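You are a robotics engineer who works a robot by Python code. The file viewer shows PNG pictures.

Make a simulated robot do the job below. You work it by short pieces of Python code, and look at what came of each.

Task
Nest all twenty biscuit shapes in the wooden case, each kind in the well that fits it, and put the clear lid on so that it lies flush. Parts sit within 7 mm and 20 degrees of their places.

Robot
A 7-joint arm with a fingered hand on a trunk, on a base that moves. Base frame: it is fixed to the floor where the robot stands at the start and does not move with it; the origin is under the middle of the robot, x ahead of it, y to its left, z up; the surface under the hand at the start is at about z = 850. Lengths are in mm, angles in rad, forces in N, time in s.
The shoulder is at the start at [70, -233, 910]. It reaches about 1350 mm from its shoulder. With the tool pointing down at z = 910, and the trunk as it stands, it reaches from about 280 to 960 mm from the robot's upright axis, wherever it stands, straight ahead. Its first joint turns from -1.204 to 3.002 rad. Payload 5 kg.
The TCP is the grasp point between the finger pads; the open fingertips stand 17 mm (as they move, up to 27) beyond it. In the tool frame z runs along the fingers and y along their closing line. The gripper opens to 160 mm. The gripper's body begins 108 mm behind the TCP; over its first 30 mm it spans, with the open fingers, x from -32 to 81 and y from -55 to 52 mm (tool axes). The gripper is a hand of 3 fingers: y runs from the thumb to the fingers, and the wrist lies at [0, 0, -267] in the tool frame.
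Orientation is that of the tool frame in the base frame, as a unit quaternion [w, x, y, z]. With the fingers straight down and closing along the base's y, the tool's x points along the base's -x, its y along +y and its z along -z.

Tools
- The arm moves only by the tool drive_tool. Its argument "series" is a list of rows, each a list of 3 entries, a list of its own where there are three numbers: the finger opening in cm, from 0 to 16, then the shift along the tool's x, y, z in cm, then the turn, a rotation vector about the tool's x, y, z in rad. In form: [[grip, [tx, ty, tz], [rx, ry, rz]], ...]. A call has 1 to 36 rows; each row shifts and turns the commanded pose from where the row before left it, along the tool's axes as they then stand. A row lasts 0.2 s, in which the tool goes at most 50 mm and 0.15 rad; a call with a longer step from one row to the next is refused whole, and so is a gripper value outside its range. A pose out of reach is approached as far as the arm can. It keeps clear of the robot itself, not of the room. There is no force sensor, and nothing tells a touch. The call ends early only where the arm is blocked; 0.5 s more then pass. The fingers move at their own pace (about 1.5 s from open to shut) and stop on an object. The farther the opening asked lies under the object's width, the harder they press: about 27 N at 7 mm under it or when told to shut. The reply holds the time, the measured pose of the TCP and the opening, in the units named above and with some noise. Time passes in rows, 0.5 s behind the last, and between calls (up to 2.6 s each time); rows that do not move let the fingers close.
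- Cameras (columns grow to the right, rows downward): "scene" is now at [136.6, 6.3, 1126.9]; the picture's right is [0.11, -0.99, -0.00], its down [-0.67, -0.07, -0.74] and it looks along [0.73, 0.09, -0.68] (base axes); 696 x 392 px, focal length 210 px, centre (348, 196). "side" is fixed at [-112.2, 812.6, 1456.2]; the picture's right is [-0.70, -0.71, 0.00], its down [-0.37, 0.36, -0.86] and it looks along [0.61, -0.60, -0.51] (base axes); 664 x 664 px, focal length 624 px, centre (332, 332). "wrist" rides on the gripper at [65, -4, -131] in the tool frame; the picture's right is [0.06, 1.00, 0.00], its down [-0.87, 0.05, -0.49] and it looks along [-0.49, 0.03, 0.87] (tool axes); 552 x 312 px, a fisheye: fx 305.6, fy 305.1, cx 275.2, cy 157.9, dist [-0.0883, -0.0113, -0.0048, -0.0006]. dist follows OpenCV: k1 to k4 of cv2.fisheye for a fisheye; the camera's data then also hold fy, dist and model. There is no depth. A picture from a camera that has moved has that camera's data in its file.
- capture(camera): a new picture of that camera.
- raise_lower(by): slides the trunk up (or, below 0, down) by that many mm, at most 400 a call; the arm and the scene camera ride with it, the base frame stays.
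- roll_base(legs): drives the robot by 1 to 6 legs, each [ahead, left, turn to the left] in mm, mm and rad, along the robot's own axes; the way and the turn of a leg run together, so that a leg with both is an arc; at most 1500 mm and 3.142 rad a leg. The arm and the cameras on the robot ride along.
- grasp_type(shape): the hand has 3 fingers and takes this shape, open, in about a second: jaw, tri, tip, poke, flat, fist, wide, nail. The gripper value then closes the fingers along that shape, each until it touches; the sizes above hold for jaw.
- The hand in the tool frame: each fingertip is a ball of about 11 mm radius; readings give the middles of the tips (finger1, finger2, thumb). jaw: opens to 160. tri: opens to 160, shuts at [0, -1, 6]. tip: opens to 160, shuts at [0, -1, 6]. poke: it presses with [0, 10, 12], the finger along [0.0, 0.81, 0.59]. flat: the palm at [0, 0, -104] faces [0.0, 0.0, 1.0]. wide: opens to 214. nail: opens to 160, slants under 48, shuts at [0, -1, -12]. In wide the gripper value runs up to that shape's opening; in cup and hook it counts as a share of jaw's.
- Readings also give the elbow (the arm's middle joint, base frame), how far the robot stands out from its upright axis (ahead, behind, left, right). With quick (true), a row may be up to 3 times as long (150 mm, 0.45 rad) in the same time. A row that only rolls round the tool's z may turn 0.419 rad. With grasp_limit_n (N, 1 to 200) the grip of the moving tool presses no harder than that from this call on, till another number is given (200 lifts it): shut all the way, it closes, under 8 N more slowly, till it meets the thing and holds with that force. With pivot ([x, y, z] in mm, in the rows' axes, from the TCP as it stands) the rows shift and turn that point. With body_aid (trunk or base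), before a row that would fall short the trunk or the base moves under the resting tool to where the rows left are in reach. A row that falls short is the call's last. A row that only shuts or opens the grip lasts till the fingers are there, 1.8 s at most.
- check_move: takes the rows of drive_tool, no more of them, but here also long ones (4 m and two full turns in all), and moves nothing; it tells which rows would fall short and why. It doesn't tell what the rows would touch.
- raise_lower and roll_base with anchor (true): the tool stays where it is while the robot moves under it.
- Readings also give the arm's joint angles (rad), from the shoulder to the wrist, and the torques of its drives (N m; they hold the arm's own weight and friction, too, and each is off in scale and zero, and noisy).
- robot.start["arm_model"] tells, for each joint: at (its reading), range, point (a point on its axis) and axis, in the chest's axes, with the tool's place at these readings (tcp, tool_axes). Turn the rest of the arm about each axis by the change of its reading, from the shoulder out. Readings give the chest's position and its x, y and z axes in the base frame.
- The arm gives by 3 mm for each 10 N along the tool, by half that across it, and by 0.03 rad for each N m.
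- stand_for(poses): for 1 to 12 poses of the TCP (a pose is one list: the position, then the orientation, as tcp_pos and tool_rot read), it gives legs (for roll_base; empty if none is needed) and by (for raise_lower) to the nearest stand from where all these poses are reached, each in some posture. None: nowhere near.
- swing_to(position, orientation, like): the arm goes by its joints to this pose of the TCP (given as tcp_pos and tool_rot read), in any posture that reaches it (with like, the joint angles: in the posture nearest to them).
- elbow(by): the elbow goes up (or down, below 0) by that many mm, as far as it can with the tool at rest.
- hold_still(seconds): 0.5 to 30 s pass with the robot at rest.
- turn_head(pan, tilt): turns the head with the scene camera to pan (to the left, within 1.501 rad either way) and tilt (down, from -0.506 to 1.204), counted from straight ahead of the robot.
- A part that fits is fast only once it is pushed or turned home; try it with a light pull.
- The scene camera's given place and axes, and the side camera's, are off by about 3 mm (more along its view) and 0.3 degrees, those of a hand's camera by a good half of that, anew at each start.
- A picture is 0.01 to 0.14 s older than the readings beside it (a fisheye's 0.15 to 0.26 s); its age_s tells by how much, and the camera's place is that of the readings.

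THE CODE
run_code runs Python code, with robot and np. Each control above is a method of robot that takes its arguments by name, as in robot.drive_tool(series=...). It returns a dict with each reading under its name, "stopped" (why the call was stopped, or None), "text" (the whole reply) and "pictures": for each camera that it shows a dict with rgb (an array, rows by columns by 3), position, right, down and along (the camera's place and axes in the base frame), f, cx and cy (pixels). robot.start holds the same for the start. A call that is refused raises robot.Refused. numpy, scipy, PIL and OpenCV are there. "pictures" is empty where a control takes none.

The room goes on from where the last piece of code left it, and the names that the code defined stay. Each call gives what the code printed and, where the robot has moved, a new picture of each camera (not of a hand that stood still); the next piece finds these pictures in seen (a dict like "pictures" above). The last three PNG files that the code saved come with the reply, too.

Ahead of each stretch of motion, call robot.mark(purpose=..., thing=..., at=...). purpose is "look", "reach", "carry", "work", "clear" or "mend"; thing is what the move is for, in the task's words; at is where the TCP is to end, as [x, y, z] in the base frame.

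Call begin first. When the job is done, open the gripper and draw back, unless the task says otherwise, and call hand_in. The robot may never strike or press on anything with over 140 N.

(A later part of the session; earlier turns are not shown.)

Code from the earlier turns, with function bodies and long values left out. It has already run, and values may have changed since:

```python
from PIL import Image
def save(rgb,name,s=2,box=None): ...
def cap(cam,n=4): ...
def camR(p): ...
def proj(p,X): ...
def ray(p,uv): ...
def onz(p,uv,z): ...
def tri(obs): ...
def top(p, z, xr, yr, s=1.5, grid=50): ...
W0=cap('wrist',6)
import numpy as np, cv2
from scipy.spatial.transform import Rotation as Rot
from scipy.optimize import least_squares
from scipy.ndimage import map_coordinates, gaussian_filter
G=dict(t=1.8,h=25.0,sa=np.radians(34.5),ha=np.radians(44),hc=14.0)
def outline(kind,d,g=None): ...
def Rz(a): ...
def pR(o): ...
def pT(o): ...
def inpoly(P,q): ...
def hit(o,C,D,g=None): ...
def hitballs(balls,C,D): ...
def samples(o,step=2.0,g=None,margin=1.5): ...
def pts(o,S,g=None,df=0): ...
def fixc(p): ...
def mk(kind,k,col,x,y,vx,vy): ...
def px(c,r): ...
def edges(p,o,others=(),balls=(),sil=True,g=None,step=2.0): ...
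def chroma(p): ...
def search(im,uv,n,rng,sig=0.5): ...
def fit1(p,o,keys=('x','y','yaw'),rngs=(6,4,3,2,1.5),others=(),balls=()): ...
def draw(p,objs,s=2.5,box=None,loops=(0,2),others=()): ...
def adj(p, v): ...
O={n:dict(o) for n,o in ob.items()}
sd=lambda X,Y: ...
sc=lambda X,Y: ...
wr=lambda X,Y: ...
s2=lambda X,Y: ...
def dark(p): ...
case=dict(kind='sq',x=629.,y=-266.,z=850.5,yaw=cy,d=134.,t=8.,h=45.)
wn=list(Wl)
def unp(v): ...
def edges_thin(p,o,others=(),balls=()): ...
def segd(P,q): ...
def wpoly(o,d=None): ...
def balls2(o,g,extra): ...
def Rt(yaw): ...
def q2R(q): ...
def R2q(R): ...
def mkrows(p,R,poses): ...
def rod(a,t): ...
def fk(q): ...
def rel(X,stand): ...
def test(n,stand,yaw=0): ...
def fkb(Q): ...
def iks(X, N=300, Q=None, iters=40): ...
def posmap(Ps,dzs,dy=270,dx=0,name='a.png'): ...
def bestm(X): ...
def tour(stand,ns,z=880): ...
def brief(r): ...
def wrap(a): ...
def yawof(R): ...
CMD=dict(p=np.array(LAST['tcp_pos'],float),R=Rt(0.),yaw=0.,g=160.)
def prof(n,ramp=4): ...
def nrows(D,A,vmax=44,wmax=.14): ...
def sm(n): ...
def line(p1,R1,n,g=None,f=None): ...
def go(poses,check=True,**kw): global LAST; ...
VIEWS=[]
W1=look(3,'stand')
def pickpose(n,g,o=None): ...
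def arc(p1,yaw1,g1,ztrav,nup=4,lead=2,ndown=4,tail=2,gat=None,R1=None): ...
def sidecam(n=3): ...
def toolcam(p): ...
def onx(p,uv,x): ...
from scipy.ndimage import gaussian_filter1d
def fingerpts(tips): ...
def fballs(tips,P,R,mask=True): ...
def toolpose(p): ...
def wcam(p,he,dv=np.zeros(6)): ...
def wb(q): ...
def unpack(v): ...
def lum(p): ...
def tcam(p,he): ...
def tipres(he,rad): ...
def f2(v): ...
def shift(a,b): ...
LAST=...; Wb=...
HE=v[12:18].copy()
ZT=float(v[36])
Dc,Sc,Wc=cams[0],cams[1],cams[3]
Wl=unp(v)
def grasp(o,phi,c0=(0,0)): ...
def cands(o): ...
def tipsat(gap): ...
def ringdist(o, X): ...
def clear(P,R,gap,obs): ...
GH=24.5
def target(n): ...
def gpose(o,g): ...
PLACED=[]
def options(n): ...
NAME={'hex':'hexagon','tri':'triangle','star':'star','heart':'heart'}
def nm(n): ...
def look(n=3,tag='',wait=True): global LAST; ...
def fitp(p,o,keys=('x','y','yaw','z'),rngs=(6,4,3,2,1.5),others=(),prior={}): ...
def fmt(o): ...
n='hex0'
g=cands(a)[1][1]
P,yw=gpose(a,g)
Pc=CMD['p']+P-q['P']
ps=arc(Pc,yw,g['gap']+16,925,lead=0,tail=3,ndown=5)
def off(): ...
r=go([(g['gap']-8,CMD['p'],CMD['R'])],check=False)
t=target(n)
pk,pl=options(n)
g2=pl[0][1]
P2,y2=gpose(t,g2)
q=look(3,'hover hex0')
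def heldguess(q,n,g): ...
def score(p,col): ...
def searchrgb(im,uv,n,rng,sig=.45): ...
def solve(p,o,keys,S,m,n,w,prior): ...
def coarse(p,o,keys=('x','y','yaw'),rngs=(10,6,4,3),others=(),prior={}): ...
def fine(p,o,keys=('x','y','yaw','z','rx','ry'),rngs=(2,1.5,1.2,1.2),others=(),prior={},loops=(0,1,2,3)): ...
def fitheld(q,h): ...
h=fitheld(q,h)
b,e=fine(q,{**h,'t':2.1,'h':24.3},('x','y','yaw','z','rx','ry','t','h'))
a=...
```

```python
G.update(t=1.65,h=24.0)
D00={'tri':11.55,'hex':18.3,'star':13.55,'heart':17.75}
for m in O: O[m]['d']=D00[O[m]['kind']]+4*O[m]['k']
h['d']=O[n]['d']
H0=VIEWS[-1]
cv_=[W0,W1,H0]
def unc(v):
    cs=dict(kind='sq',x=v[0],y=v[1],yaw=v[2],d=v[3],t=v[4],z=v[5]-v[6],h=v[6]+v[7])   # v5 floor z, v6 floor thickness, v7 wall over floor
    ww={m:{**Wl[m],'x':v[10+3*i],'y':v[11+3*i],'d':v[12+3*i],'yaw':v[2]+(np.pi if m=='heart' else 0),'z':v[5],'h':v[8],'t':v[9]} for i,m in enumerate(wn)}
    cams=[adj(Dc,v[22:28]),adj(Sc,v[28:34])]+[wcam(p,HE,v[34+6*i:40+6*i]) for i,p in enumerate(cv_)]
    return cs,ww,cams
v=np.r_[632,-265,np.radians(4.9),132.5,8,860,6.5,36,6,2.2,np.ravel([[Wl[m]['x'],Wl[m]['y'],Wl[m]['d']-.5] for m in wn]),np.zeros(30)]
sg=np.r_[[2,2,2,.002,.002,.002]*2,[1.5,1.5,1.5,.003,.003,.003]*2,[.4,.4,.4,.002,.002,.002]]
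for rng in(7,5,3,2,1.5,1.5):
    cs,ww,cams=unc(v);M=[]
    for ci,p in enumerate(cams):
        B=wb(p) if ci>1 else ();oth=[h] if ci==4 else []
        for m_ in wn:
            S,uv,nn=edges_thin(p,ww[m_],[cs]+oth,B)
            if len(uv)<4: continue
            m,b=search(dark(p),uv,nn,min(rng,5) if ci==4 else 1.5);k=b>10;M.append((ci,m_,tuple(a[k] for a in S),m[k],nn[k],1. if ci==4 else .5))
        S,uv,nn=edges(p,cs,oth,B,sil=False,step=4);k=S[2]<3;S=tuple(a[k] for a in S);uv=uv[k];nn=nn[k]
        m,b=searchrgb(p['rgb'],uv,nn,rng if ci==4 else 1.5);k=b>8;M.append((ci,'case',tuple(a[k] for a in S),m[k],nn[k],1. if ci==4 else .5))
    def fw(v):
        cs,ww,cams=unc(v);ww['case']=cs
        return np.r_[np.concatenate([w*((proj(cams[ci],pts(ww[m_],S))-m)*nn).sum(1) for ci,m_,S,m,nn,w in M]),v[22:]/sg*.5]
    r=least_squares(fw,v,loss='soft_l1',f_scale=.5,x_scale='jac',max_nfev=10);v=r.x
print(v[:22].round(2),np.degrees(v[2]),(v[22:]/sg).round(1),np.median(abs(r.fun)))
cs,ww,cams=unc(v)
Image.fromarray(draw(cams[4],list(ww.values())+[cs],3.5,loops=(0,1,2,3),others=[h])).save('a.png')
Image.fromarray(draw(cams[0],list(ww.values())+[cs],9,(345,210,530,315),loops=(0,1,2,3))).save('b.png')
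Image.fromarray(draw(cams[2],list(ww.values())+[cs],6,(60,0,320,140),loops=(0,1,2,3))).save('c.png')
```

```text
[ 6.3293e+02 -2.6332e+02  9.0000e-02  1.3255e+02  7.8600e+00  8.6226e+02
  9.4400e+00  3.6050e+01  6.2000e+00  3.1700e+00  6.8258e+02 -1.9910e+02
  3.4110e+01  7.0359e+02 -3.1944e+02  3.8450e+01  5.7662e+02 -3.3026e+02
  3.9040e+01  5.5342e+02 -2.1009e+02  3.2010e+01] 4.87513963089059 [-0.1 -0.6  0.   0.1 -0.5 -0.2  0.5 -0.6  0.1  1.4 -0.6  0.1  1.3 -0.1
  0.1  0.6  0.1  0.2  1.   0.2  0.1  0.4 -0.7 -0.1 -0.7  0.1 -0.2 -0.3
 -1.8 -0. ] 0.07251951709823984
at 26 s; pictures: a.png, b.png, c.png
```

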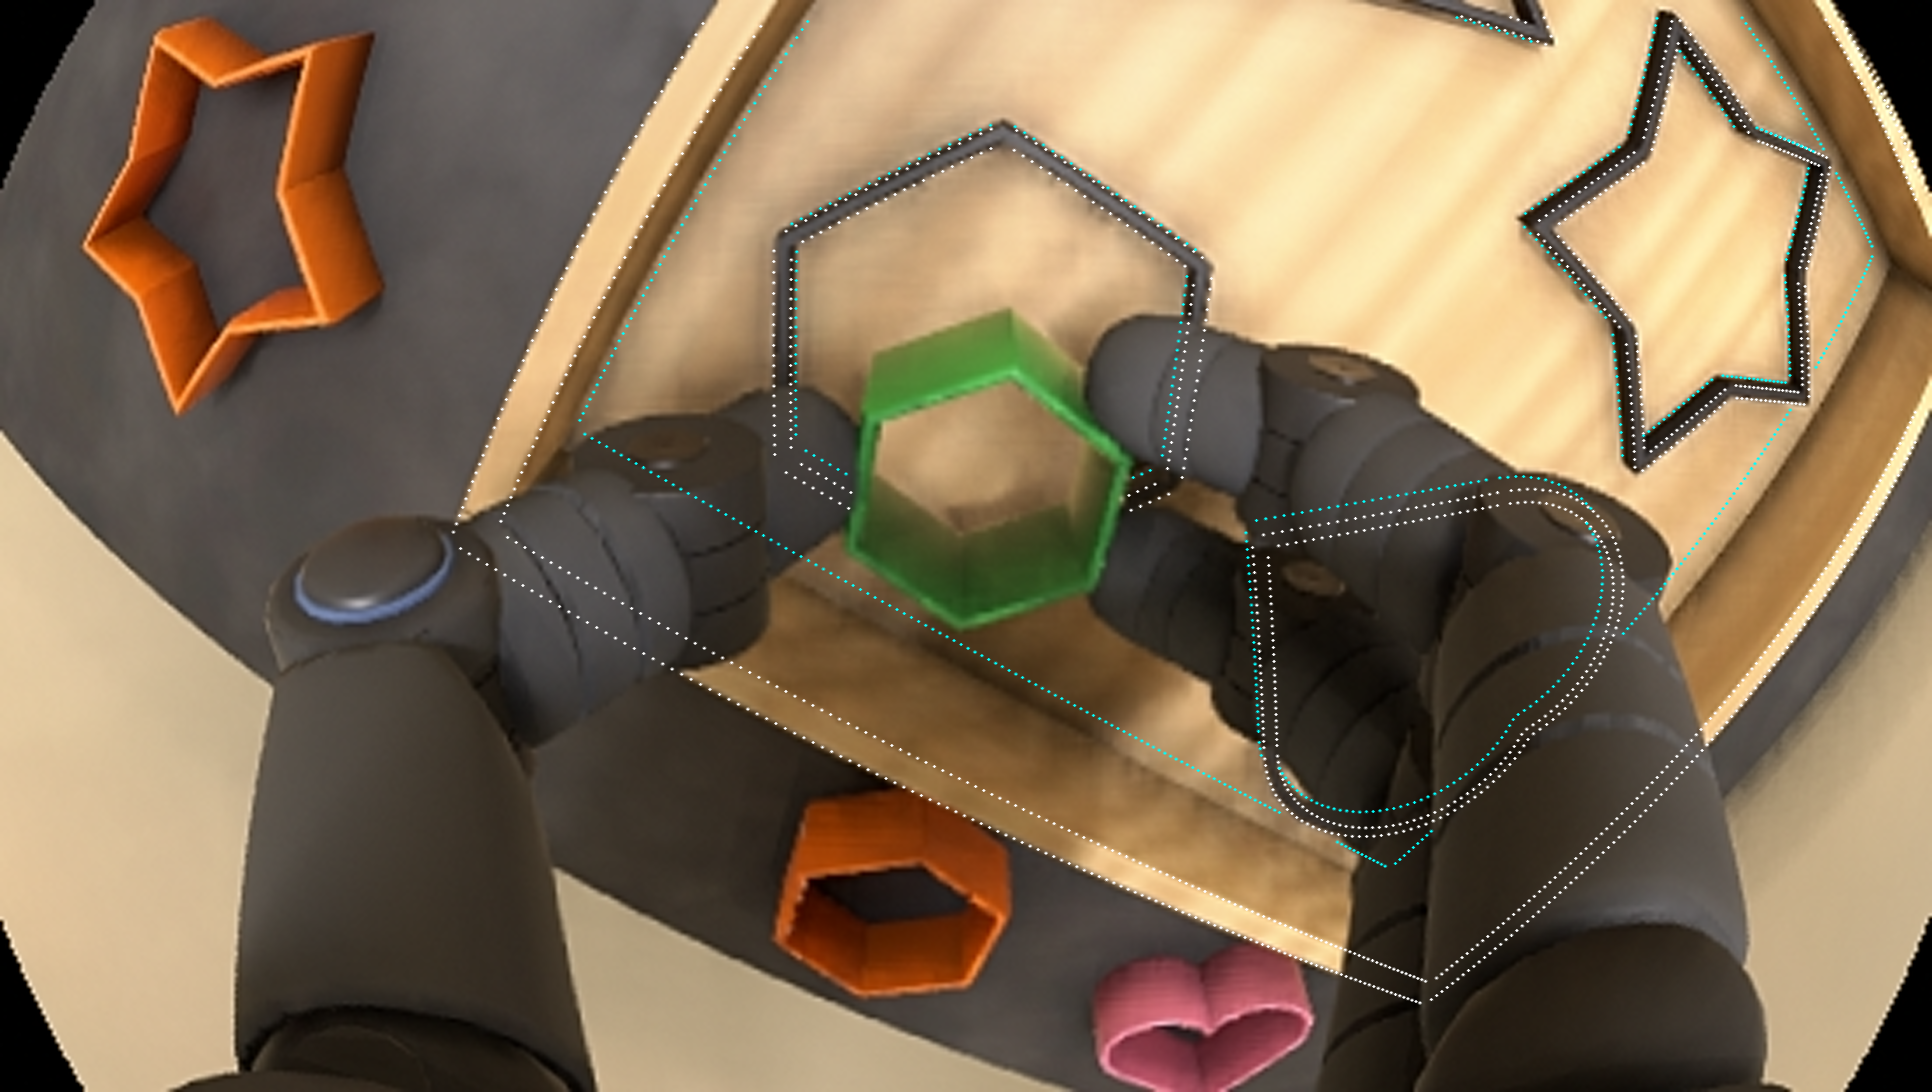

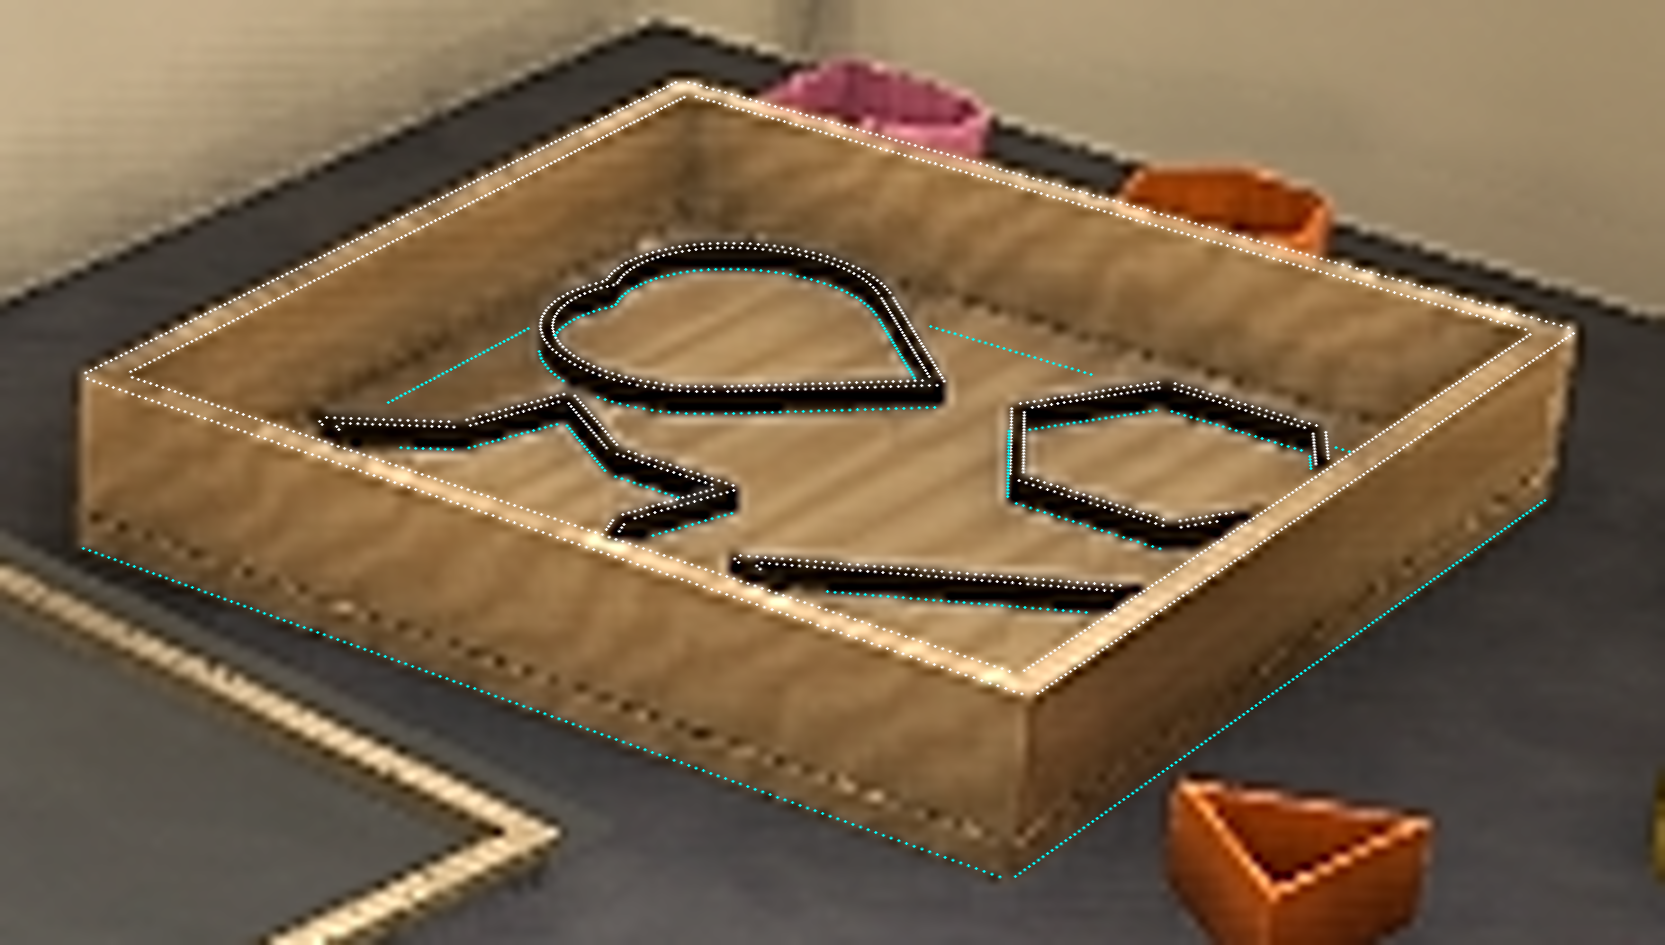

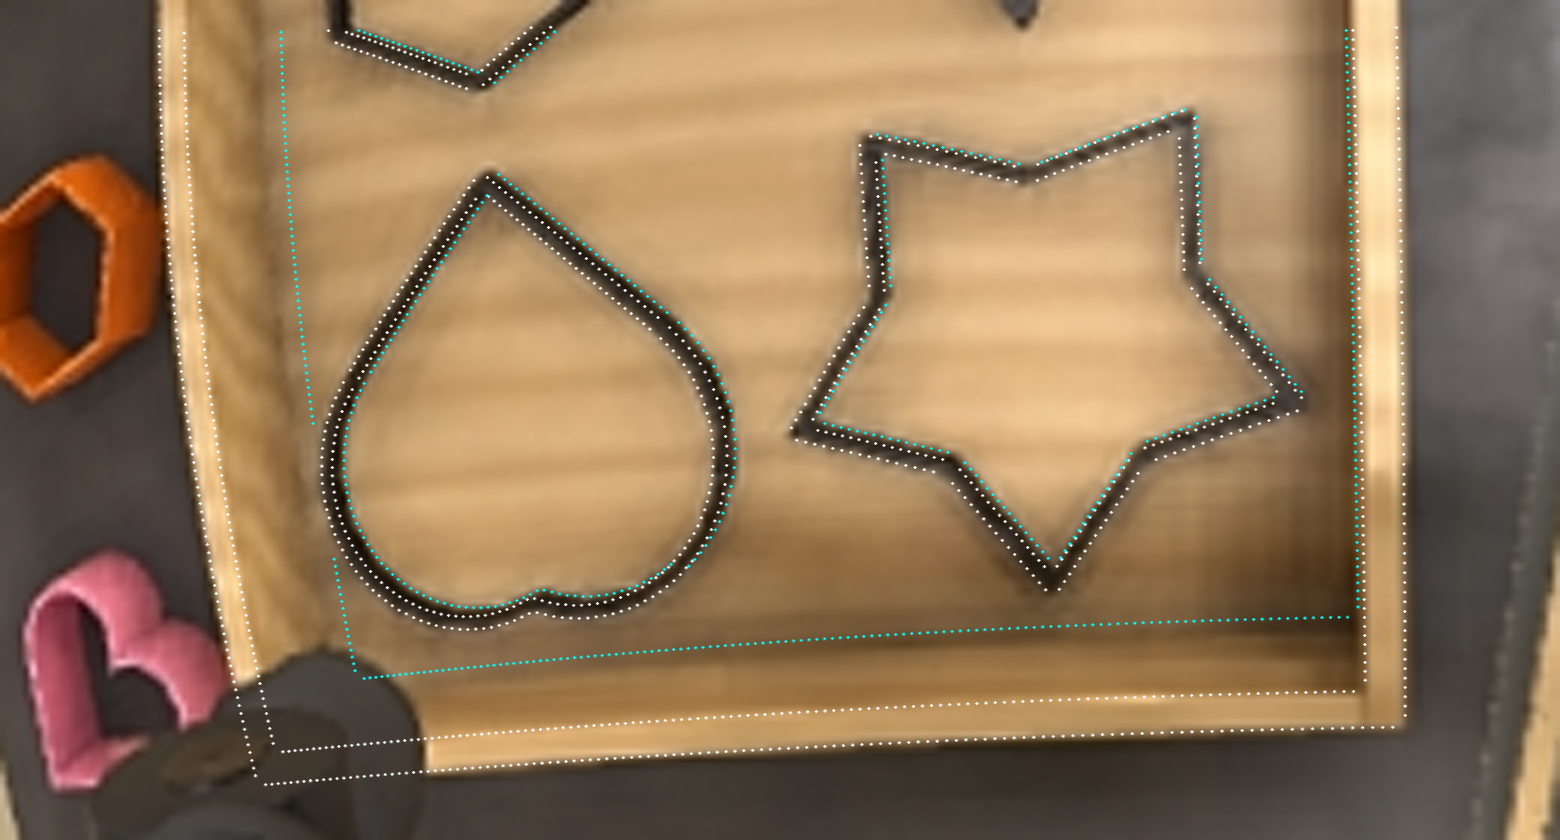

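```python
case=dict(cs);Wl={m:dict(w) for m,w in ww.items()};ZF=float(v[5]);ZTOP=case['z']+case['h'];print(ZF,ZTOP)
def incase(): return [O[m] for m in PLACED]
def regview(p,oth,rngs=(5,3,2,1.5,1.5),dv=None):
    # pose of the hand in the frame of the case, from wells and wall tops
    dv=np.zeros(6) if dv is None else dv;sg=np.array([.7,.7,.7,.003,.003,.003])
    for rng in rngs:
        q=wcam(p,HE,dv);B=wb(q);M=[]
        for m_ in wn:
            S,uv,nn=edges_thin(q,Wl[m_],[case]+oth,B)
            if len(uv)<4: continue
            m,b=search(dark(p),uv,nn,rng);k=b>10;M.append((Wl[m_],tuple(a[k] for a in S),m[k],nn[k],1.))
        if rng<=3:
            S,uv,nn=edges(q,case,oth,B,sil=False,step=4);k=S[2]<2;S=tuple(a[k] for a in S);uv=uv[k];nn=nn[k]
            if len(uv)>3:
                m,b=searchrgb(p['rgb'],uv,nn,rng);k=b>8;M.append((case,tuple(a[k] for a in S),m[k],nn[k],.4))
        Xs=[(pts(o,S),m,nn,w) for o,S,m,nn,w in M]
        def f(dv):
            q=wcam(p,HE,dv);return np.r_[np.concatenate([w*((proj(q,X)-m)*nn).sum(1) for X,m,nn,w in Xs]),dv/sg*.5]
        r=least_squares(f,dv,loss='soft_l1',f_scale=.5,x_scale=sg);dv=r.x
    print('reg',dv[:3].round(1),np.degrees(dv[3:]).round(2),[len(a[2]) for a in M],round(float(np.median(abs(r.fun))),2))
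    q=wcam(p,HE,dv);q['dv']=dv;return q
SYM={'hex':np.pi/3,'tri':2*np.pi/3,'star':2*np.pi/5,'heart':2*np.pi}
def nearyaw(y,ref,kind): s=SYM[kind];return y+s*np.round((ref-y)/s)
def moveto(q,h,t,tiltgain=.7):
    # tool pose (commanded) that takes the held shape h to pose t
    ty=nearyaw(t['yaw'],h['yaw'],h['kind'])
    Rh=pR(h);Rg=pR({'yaw':ty,'rx':h['rx']*(1-tiltgain)+t.get('rx',0)*tiltgain,'ry':h['ry']*(1-tiltgain)+t.get('ry',0)*tiltgain});dR=Rg@Rh.T
    P2=pT(t)+dR@(q['P']-pT(h));return CMD['p']+P2-q['P'],dR@CMD['R'],P2,dR@q['R']
def ride(h,qa,qb):
    dR=qb['R']@qa['R'].T;X=qb['P']+dR@(pT(h)-qa['P']);R=dR@pR(h);z=R[:,2]
    o={**h,'x':X[0],'y':X[1],'z':X[2],'rx':-z[1],'ry':z[0],'yaw':0.};o['yaw']=np.arctan2(*(pR(o).T@R)[[1,0],0]);o['yaw']=h['yaw']+wrap(o['yaw']-h['yaw']);return o
q=regview(H0,[h]);h=fitheld(q,h)
t=target(n);t['z']=ZF+.4
Pc,Rc,P2,R2=moveto(q,h,t);print(Pc-CMD['p'],np.degrees(Rot.from_matrix(Rc@CMD['R'].T).as_rotvec()),'clear',clear(P2,R2,g['gap']+5,[case]))
def descend(Pc,Rc,lat=2,n=6):
    p=CMD['p'];rv=Rot.from_matrix(Rc@CMD['R'].T).as_rotvec();N=lat+n-1
    hf=np.r_[sm(lat),np.ones(N-lat)];zf=np.r_[np.zeros(lat-1),sm(n)]
    return [(CMD['g'],np.r_[p[:2]+(Pc[:2]-p[:2])*a,p[2]+(Pc[2]-p[2])*b],Rot.from_rotvec(rv*a).as_matrix()@CMD['R']) for a,b in zip(hf,zf)]
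go(descend(Pc,Rc,3,5))
qa=q;look(3,'down hex0');q=wcam(VIEWS[-1],HE,qa['dv']);h2=ride(h,qa,q);q=regview(VIEWS[-1],[h2]);h2=ride(h,qa,q);print('ridden',fmt(h2));h2=fitheld(q,h2);print('target',fmt(t))
Image.fromarray(draw(q,[h2]+list(Wl.values())+[case],3.3,loops=(0,1,2,3))).save('a.png')
```

```text
862.2598423941022 898.3082877086722
reg [-0.2  0.  -0.1] [-0.02 -0.18  0.  ] [316, 12, 120, 14, 200] 0.09
held coarse (576.6,-332.2,897.5) yaw -1.8 tilt 1.2,1.2 0.89 
held fine   (576.7,-331.8,896.9) yaw -1.2 tilt 1.6,0.9 (182, 185, 0.21)
[ -0.29650785   1.59462648 -34.28425124] [-1.04212577 -0.74827282  6.09951075] clear 9.04606393063137
t=27.4 rows=7 cmd=[ 575.4 -332.2  884.2] yaw=-49.0 err=[-2.7  2.4  2.6] [ 0.32 -0.15  0.03] gap=33.2 tips=[[15.2, 24.9, 5.6], [-15.0, 28.1, 6.6], [0.2, -26.0, 4.2]] q=[1.532, 1.216, -2.112, 1.721, -0.993, -0.12, 1.332] stop=None
reg [ 1.2 -0.8  0.1] [-0.11 -0.18  0.07] [264, 80, 139, 75, 154] 0.11
ridden (577.2,-329.1,864.2) yaw 5.0 tilt 0.9,0.2
held coarse (577.5,-329.7,864.6) yaw 4.5 tilt 1.6,0.1 0.89 
held fine   (576.7,-328.9,865.1) yaw 4.7 tilt 1.4,0.7 (165, 179, 0.28)
target (576.6,-330.3,862.7) yaw 4.9 tilt 0.0,0.0
at 28 s; pictures: scene, wrist, side, a.png
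```

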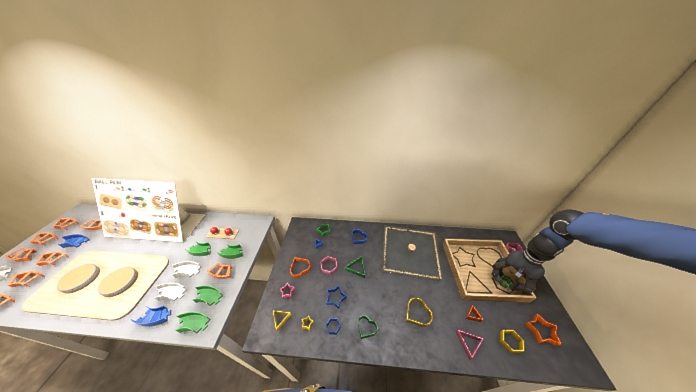

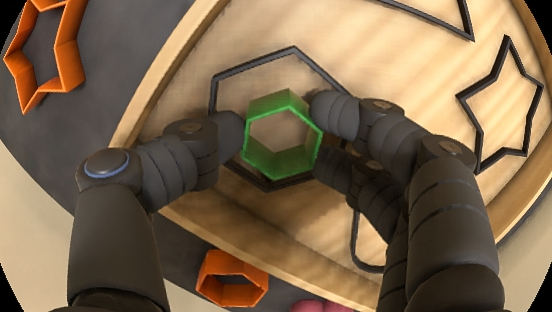

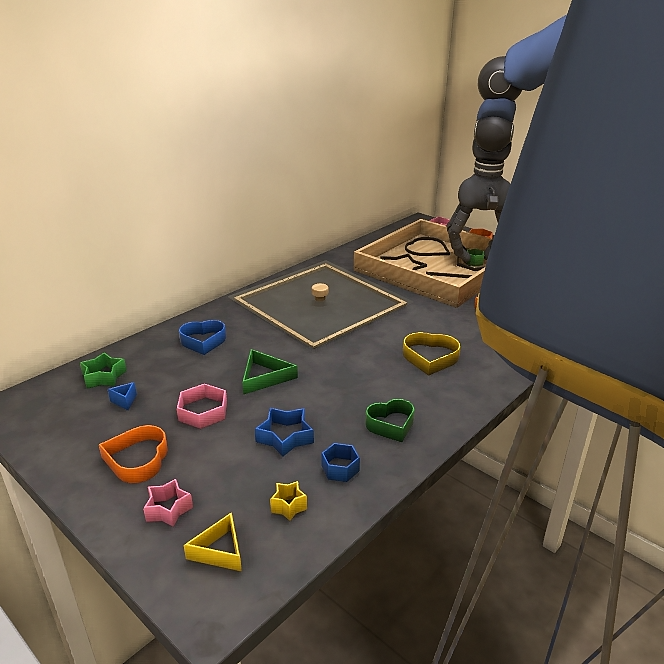

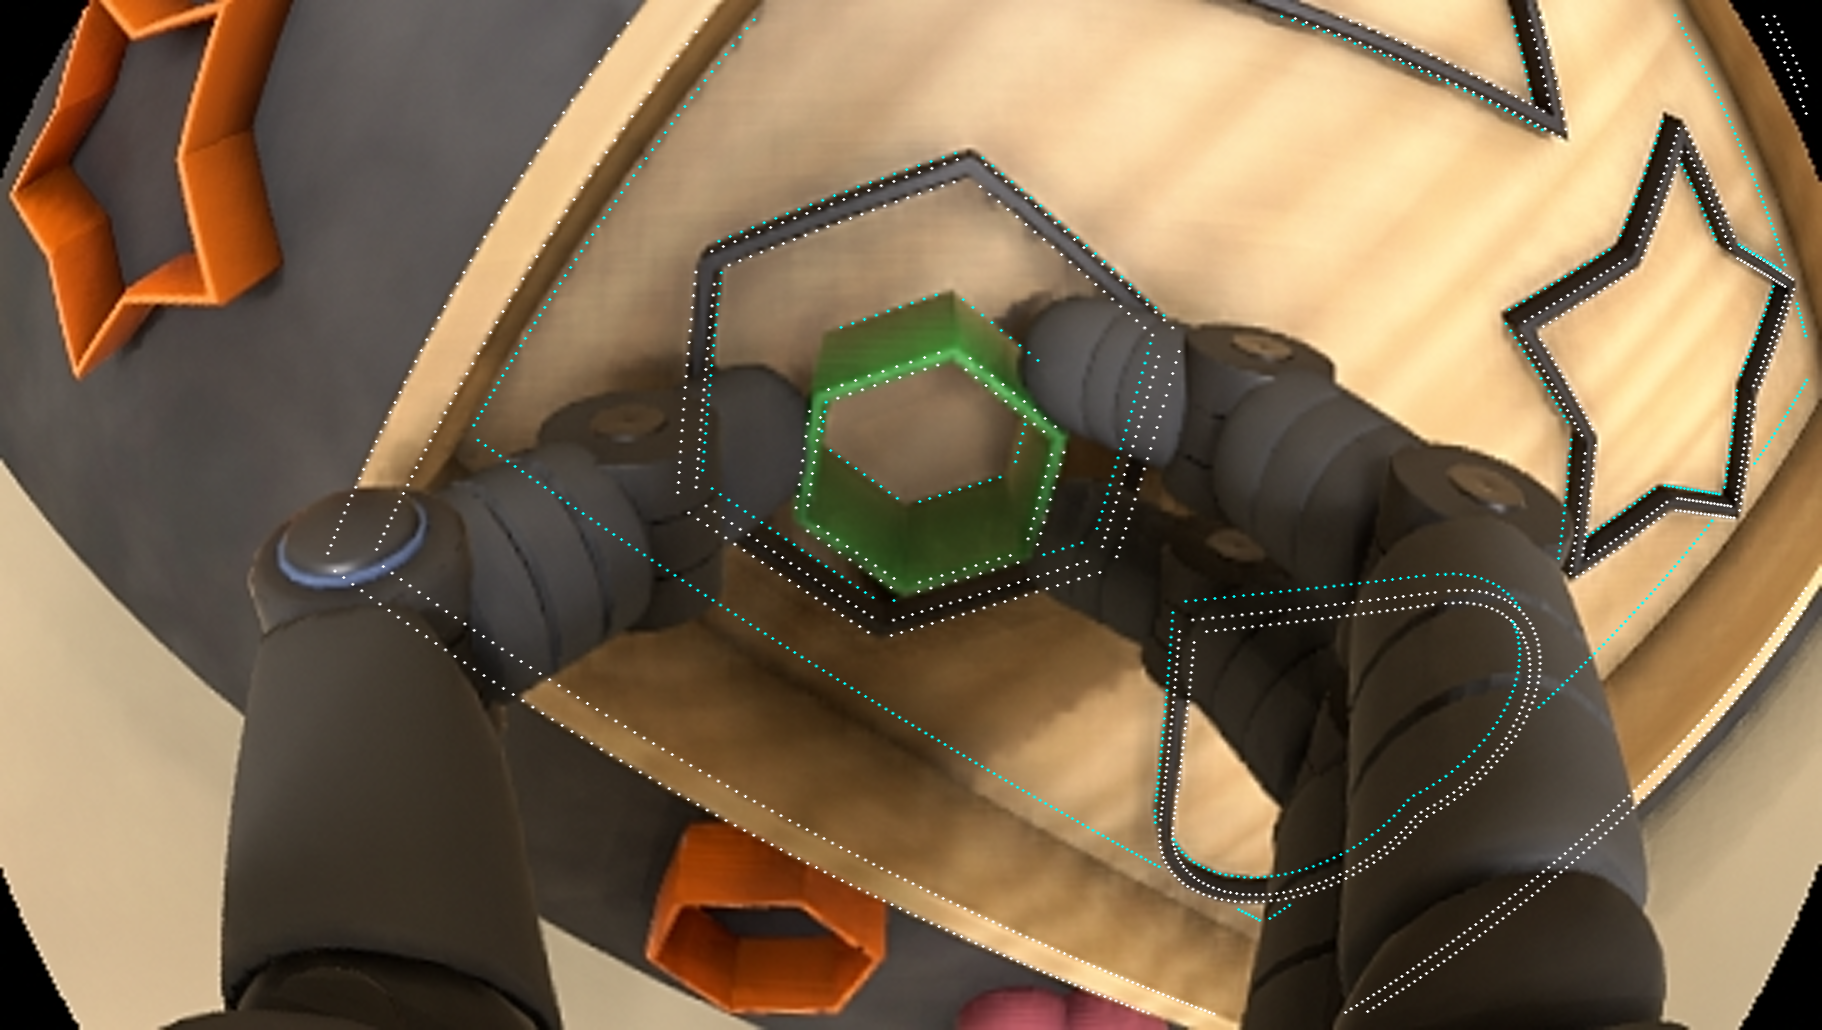

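```python
Pc=CMD['p']+[-0.3,-1.2,-2.0]
go(line(Pc,CMD['R'],2),check=False)
qa=q;look(2,'down2 hex0');q=wcam(VIEWS[-1],HE,qa['dv']);h3=ride(h2,qa,q);q=regview(VIEWS[-1],[h3],(3,2,1.5));h3=ride(h2,qa,q);print('ridden',fmt(h3));h3=fitheld(q,h3)
if np.hypot(h3['x']-t['x'],h3['y']-t['y'])<1.0 and h3['z']<ZF+1.8:
    robot.mark(purpose='clear',thing=nm(n),at=(np.array(LAST['tcp_pos'])+[0,0,60]).tolist())
    go([(g['gap']+6,CMD['p'],CMD['R'])],check=False)
    look(3,'released hex0');q=regview(VIEWS[-1],[h3],(3,2,1.5))
    a,e=fine(q,{**h3,'z':ZF,'rx':0,'ry':0},('x','y','yaw'),(3,2,1.5,1.2));print('released',fmt(a),e)
    b,e=fine(q,a,('x','y','yaw','d','t','h'),(1.5,1.2));print(fmt(b),b['d'],b['t'],b['h'],e) if False else None
```

```text
t=28.5 rows=2 cmd=[ 575.1 -333.4  882.2] yaw=-49.0 err=[-2.   3.1  4.1] [ 0.32 -0.15  0.03] gap=32.4 tips=[[15.5, 23.7, 5.0], [-15.0, 28.1, 6.6], [0.2, -26.0, 4.2]] q=[1.531, 1.215, -2.112, 1.717, -0.991, -0.119, 1.33] stop=None
reg [ 0.8 -0.3  0.1] [-0.03 -0.21 -0.05] [268, 77, 130, 73, 153] 0.12
ridden (577.0,-329.4,864.5) yaw 4.7 tilt 1.5,0.6
held coarse (577.7,-330.1,864.7) yaw 4.0 tilt 1.5,0.2 0.9 
held fine   (576.9,-329.4,865.1) yaw 4.0 tilt 1.2,0.9 (163, 177, 0.24)
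at 29 s; pictures: scene, wrist, side
```

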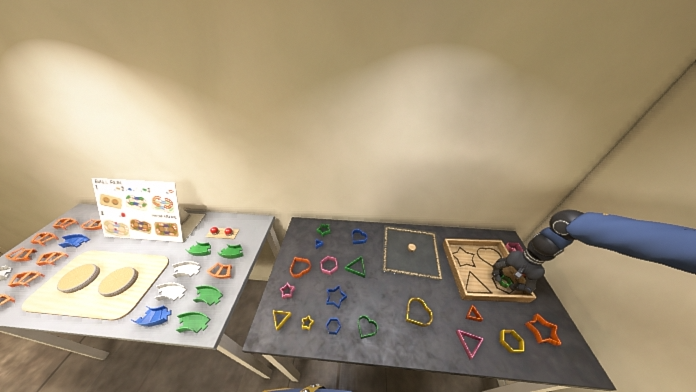

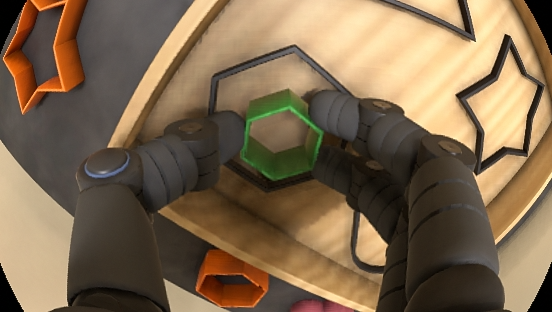

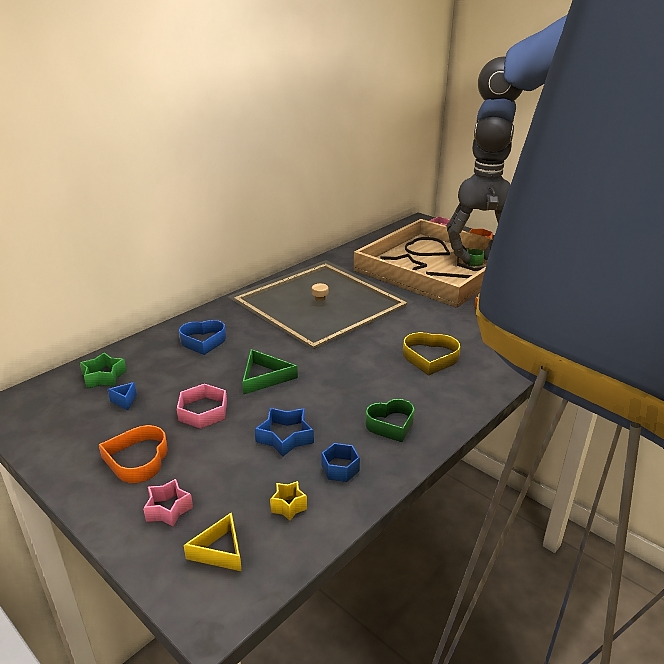

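```python
for V_ in VIEWS[-5:]: print(V_['tag'],V_['last']['tcp_pos'],V_['last']['joint torques'],V_['last']['chest position'])
def wrench(l):
    q_=np.array(l['joint angles']);p,R,ax,pt=fk(q_);return np.cross(ax,p-pt).T/1000
print(wrench(LAST).round(2))
Vg=[V_ for V_ in VIEWS if V_['tag']=='at hex0'][0];qg=wcam(Vg,HE)
a,e=fine(qg,{**O['hex0'],'rx':0,'ry':0},('x','y','yaw','z'));print('before grip',fmt(a),e,qg['P'])
a,e=fine(qg,{**a,'t':1.65,'h':24},('x','y','yaw','z','t','h'));print('before grip',fmt(a),e,a['t'],a['h'])
for m in('star3','heart4','tri4'):
    for V_ in(Wb,Vg):
        q_=wcam(V_,HE);a,s=coarse(q_,O[m],('x','y','yaw','z'),(4,3,2));a,e=fine(q_,{**a,'rx':0,'ry':0},('x','y','yaw','z'));print(m,fmt(a),e)
qb_=wcam(Wb,HE);a,e=fine(qb_,{**O['hex0'],'rx':0,'ry':0},('x','y','yaw','z'),(3,2,1.5,1.2));print('hex0 from above',fmt(a),e)
g_=np.clip(VIEWS[-1]['rgb'],0,255);save(255*(g_/255)**.6,'a.png',9,(190,50,380,210))
D2=sidecam();g_=np.clip(D2['rgb'],0,255);save(255*(g_/255)**.6,'b.png',16,(430,210,500,290))
```

```text
again [439.7, 239.4, 926.8] [43.57, 0.44, 15.09, 1.46, -0.25, -0.01, 0.16] [-42.3, 266.5, 1508.3]
at hex0 [481.5, 187.4, 878.0] [43.63, 0.46, 15.31, 2.38, -0.25, -0.04, 0.17] [-43.0, 266.6, 1508.0]
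hover hex0 [574.3, -332.3, 919.2] [30.43, 0.31, 18.27, -2.32, -0.27, 0.06, 0.18] [-44.3, 263.2, 1510.2]
down hex0 [572.8, -329.7, 886.9] [29.55, 1.96, 16.4, -2.22, -0.23, -0.18, 0.17] [-44.6, 263.5, 1510.4]
down2 hex0 [573.1, -330.3, 886.3] [27.9, 2.59, 15.1, -3.29, -0.14, -0.49, 0.18] [-44.0, 263.1, 1511.3]
[[ 0.62 -0.36  0.57 -0.23  0.32 -0.12 -0.  ]
 [ 0.   -0.58  0.21  0.58  0.17  0.24  0.  ]
 [ 0.55  0.01  0.39  0.02  0.   -0.01 -0.  ]]
before grip (483.2,187.4,853.1) yaw -6.2 tilt 0.0,0.0 (185, 257, 0.26) [481.84547392 187.01981027 878.04124443]
before grip (483.4,187.3,849.5) yaw -6.5 tilt 0.0,0.0 (225, 255, 0.21) 1.6098836883192134 27.399081158593013
star3 (434.2,360.5,852.2) yaw -10.4 tilt 0.0,0.0 (461, 463, 0.28)
star3 (434.0,355.9,856.7) yaw -9.5 tilt 0.0,0.0 (454, 477, 0.42)
heart4 (414.3,41.3,854.4) yaw 124.3 tilt 0.0,0.0 (579, 582, 0.43)
heart4 (416.1,40.2,853.6) yaw 124.0 tilt 0.0,0.0 (594, 610, 0.47)
tri4 (567.6,285.3,854.6) yaw -14.8 tilt 0.0,0.0 (408, 460, 0.46)
tri4 (829.8,352.4,1020.4) yaw -22.8 tilt 0.0,0.0 None
hex0 from above (480.6,187.7,854.5) yaw -6.1 tilt 0.0,0.0 (173, 185, 0.33)
at 29 s; pictures: a.png, b.png
```

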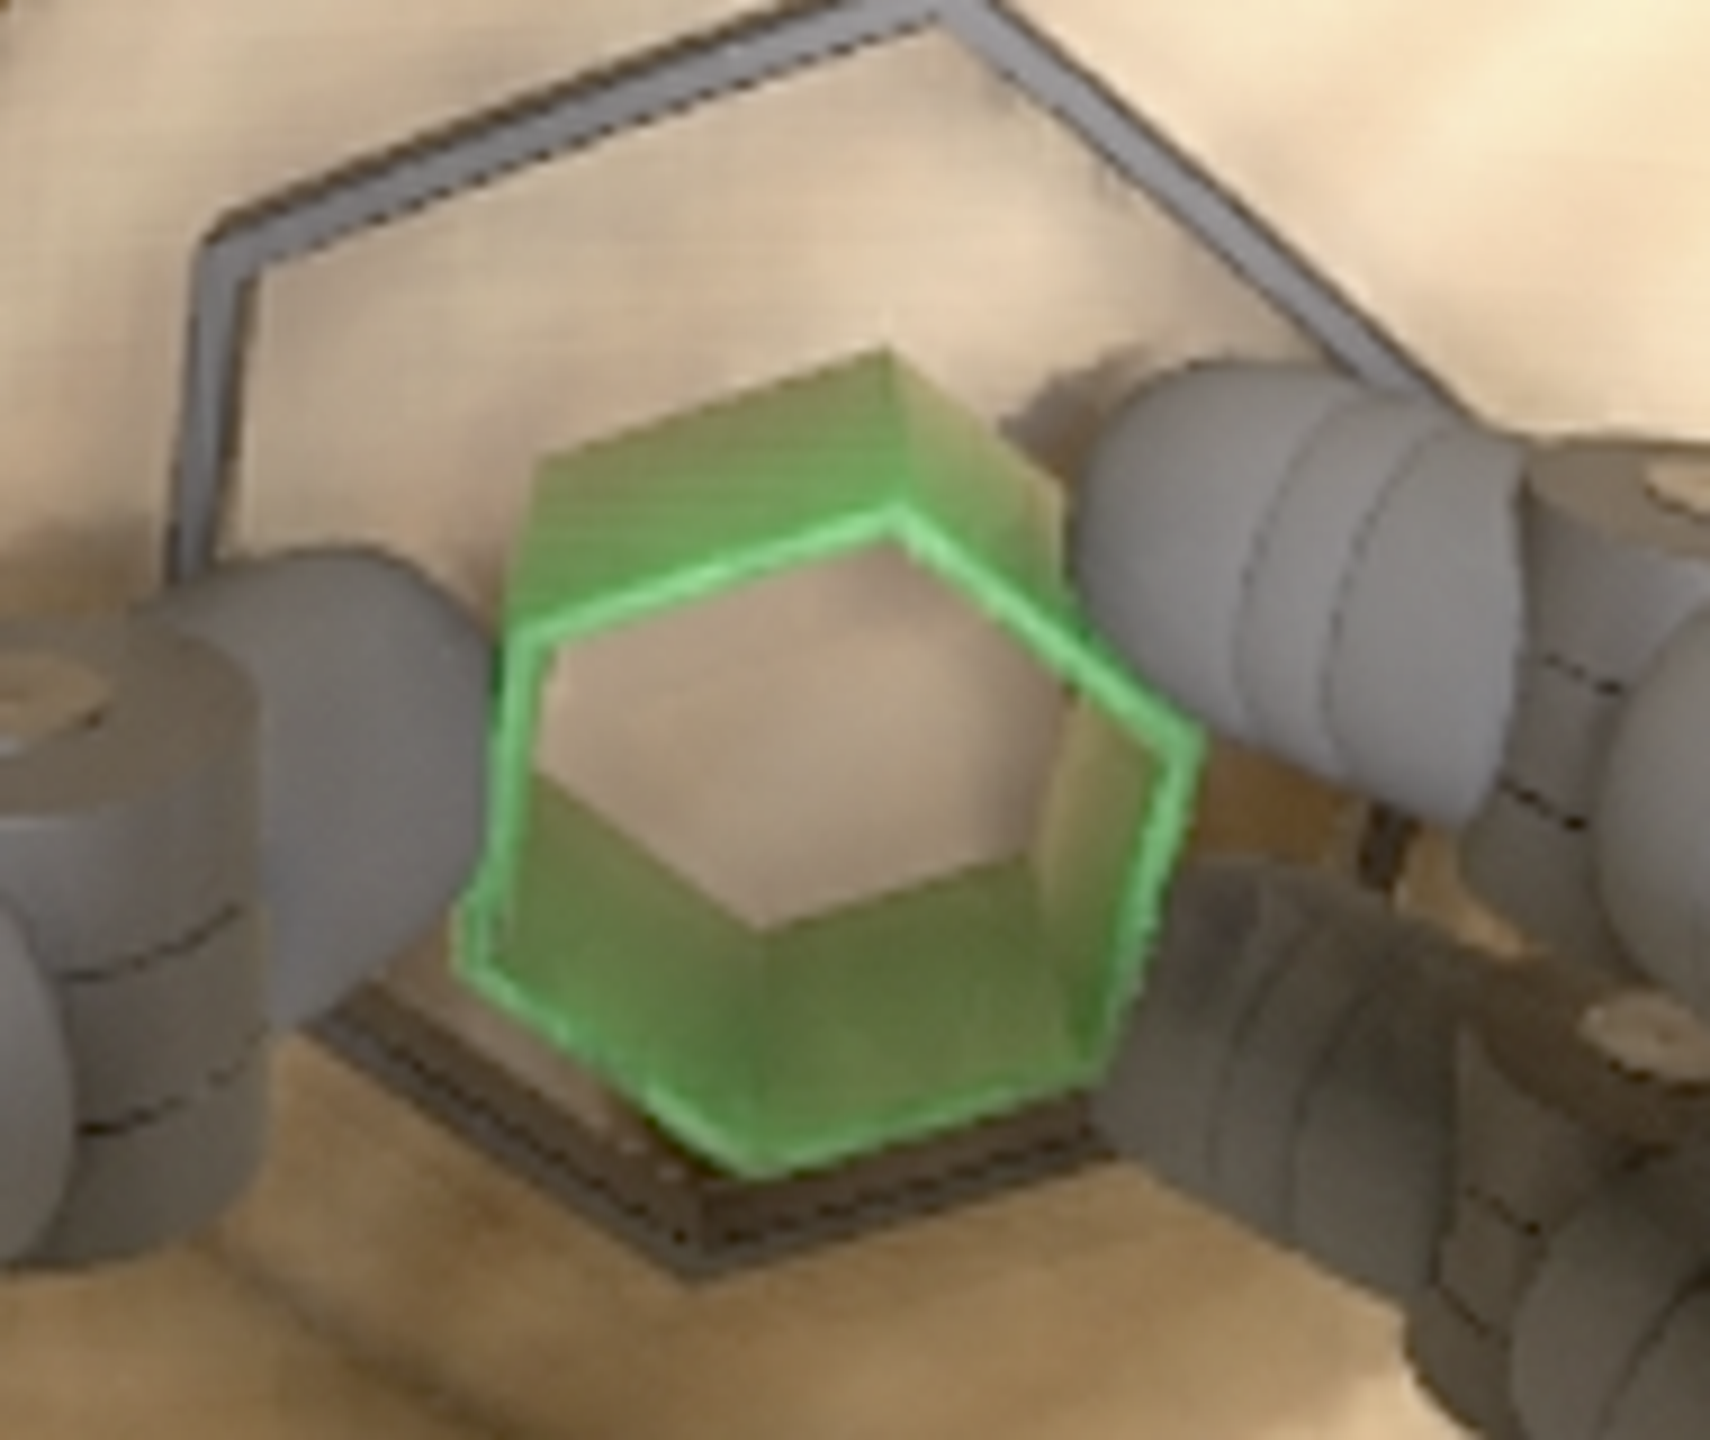

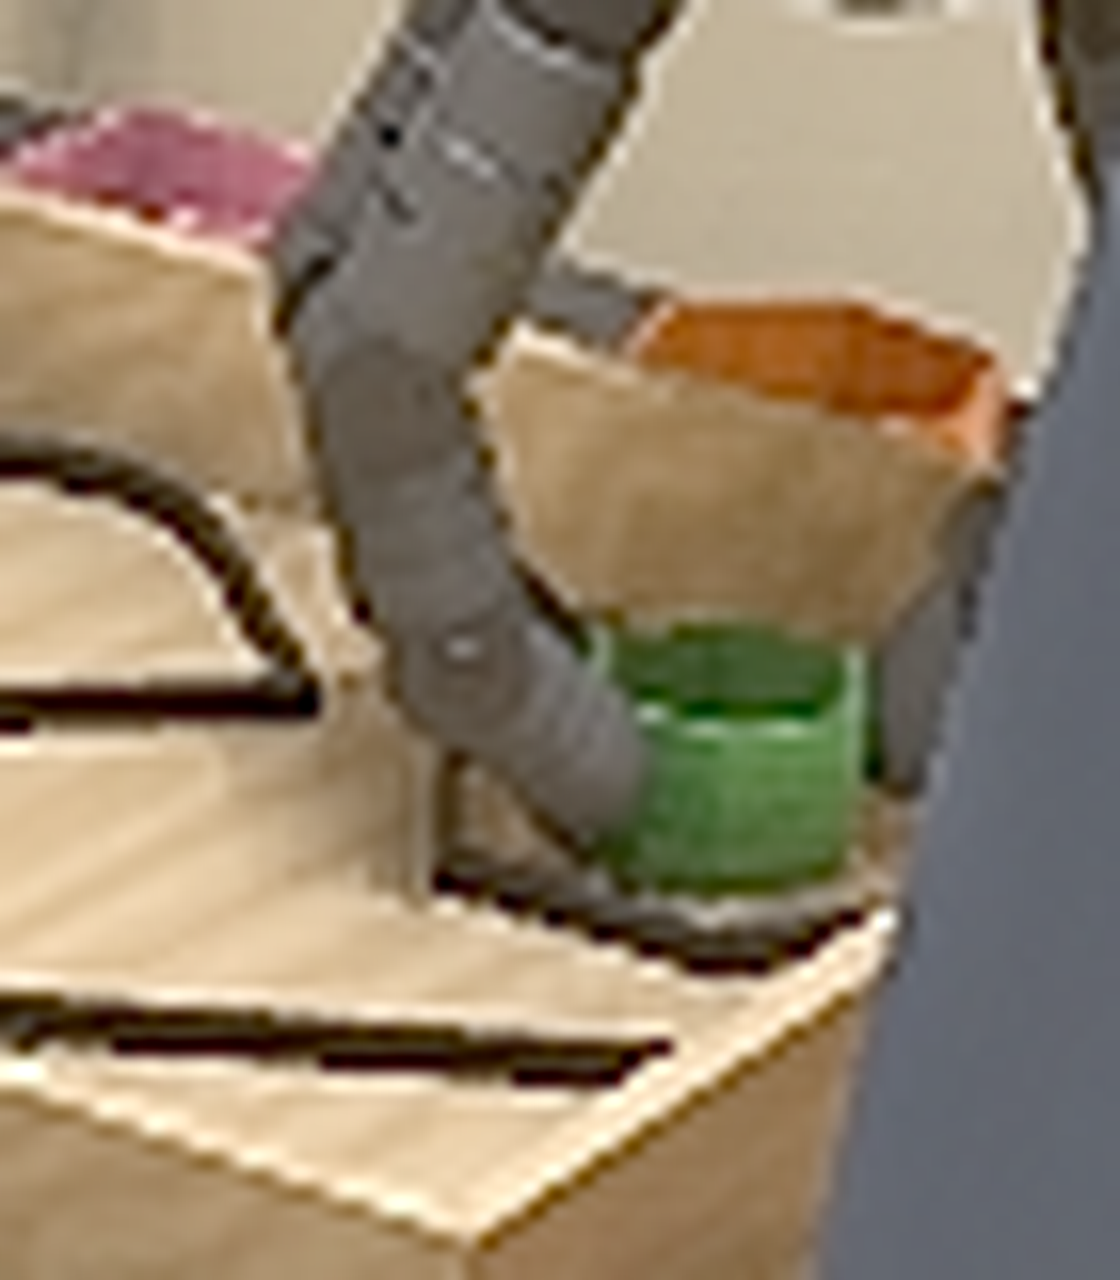

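```python
robot.mark(purpose='clear',thing=nm(n),at=(np.array(LAST['tcp_pos'])+[0,0,70]).tolist())
go([(CMD['g'],CMD['p']+[0,0,2],CMD['R']),(g['gap']+6,CMD['p']+[0,0,2],CMD['R']),(g['gap']+6,CMD['p']+[0,0,2],CMD['R'])],check=False)
look(3,'released hex0');q=regview(VIEWS[-1],[h3],(3,2,1.5))
a,s=coarse(q,{**h3,'z':ZF,'rx':0,'ry':0},('x','y','yaw'),(4,3,2))
a,e=fine(q,a,('x','y','yaw'));print('released',fmt(a),e,q['P'])
b,e=fine(q,a,('x','y','yaw','z'));print(fmt(b),e)
b,e=fine(q,{**a,'t':1.65,'h':24},('x','y','yaw','d','t','h'));print(fmt(b),b['d'],b['t'],b['h'],e)
b,e=fine(q,{**a,'t':1.65,'h':24},('x','y','yaw','z','rx','ry'));print(fmt(b),e)
Image.fromarray(draw(q,[a,Wl['hex']],9,(190,40,380,210),loops=(0,1,2,3))).save('a.png')
```

```text
t=30.7 rows=3 cmd=[ 575.1 -333.4  884.2] yaw=-49.0 err=[-0.   2.6  1.4] [ 0.21 -0.1   0.03] gap=43.5 tips=[[15.2, 29.2, 4.7], [-15.3, 31.1, 6.3], [0.0, -32.7, 4.0]] q=[1.531, 1.216, -2.11, 1.717, -0.993, -0.12, 1.33] stop=None
reg [0.1 0.2 0.5] [-0.05 -0.27  0.06] [277, 77, 142, 73, 153] 0.12
released (578.1,-332.1,862.3) yaw 1.6 tilt 0.0,0.0 (202, 227, 0.55) [ 573.54246453 -331.47081461  886.13504606]
(577.6,-331.4,864.3) yaw 2.3 tilt 0.0,0.0 (207, 225, 0.46)
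(577.8,-331.6,862.3) yaw 2.4 tilt 0.0,0.0 18.233186300462986 1.5563819321740457 25.80795733586018 (219, 224, 0.21)
(576.9,-331.0,864.8) yaw 2.3 tilt 1.0,1.4 (230, 239, 0.28)
at 31 s; pictures: scene, wrist, side, a.png
```

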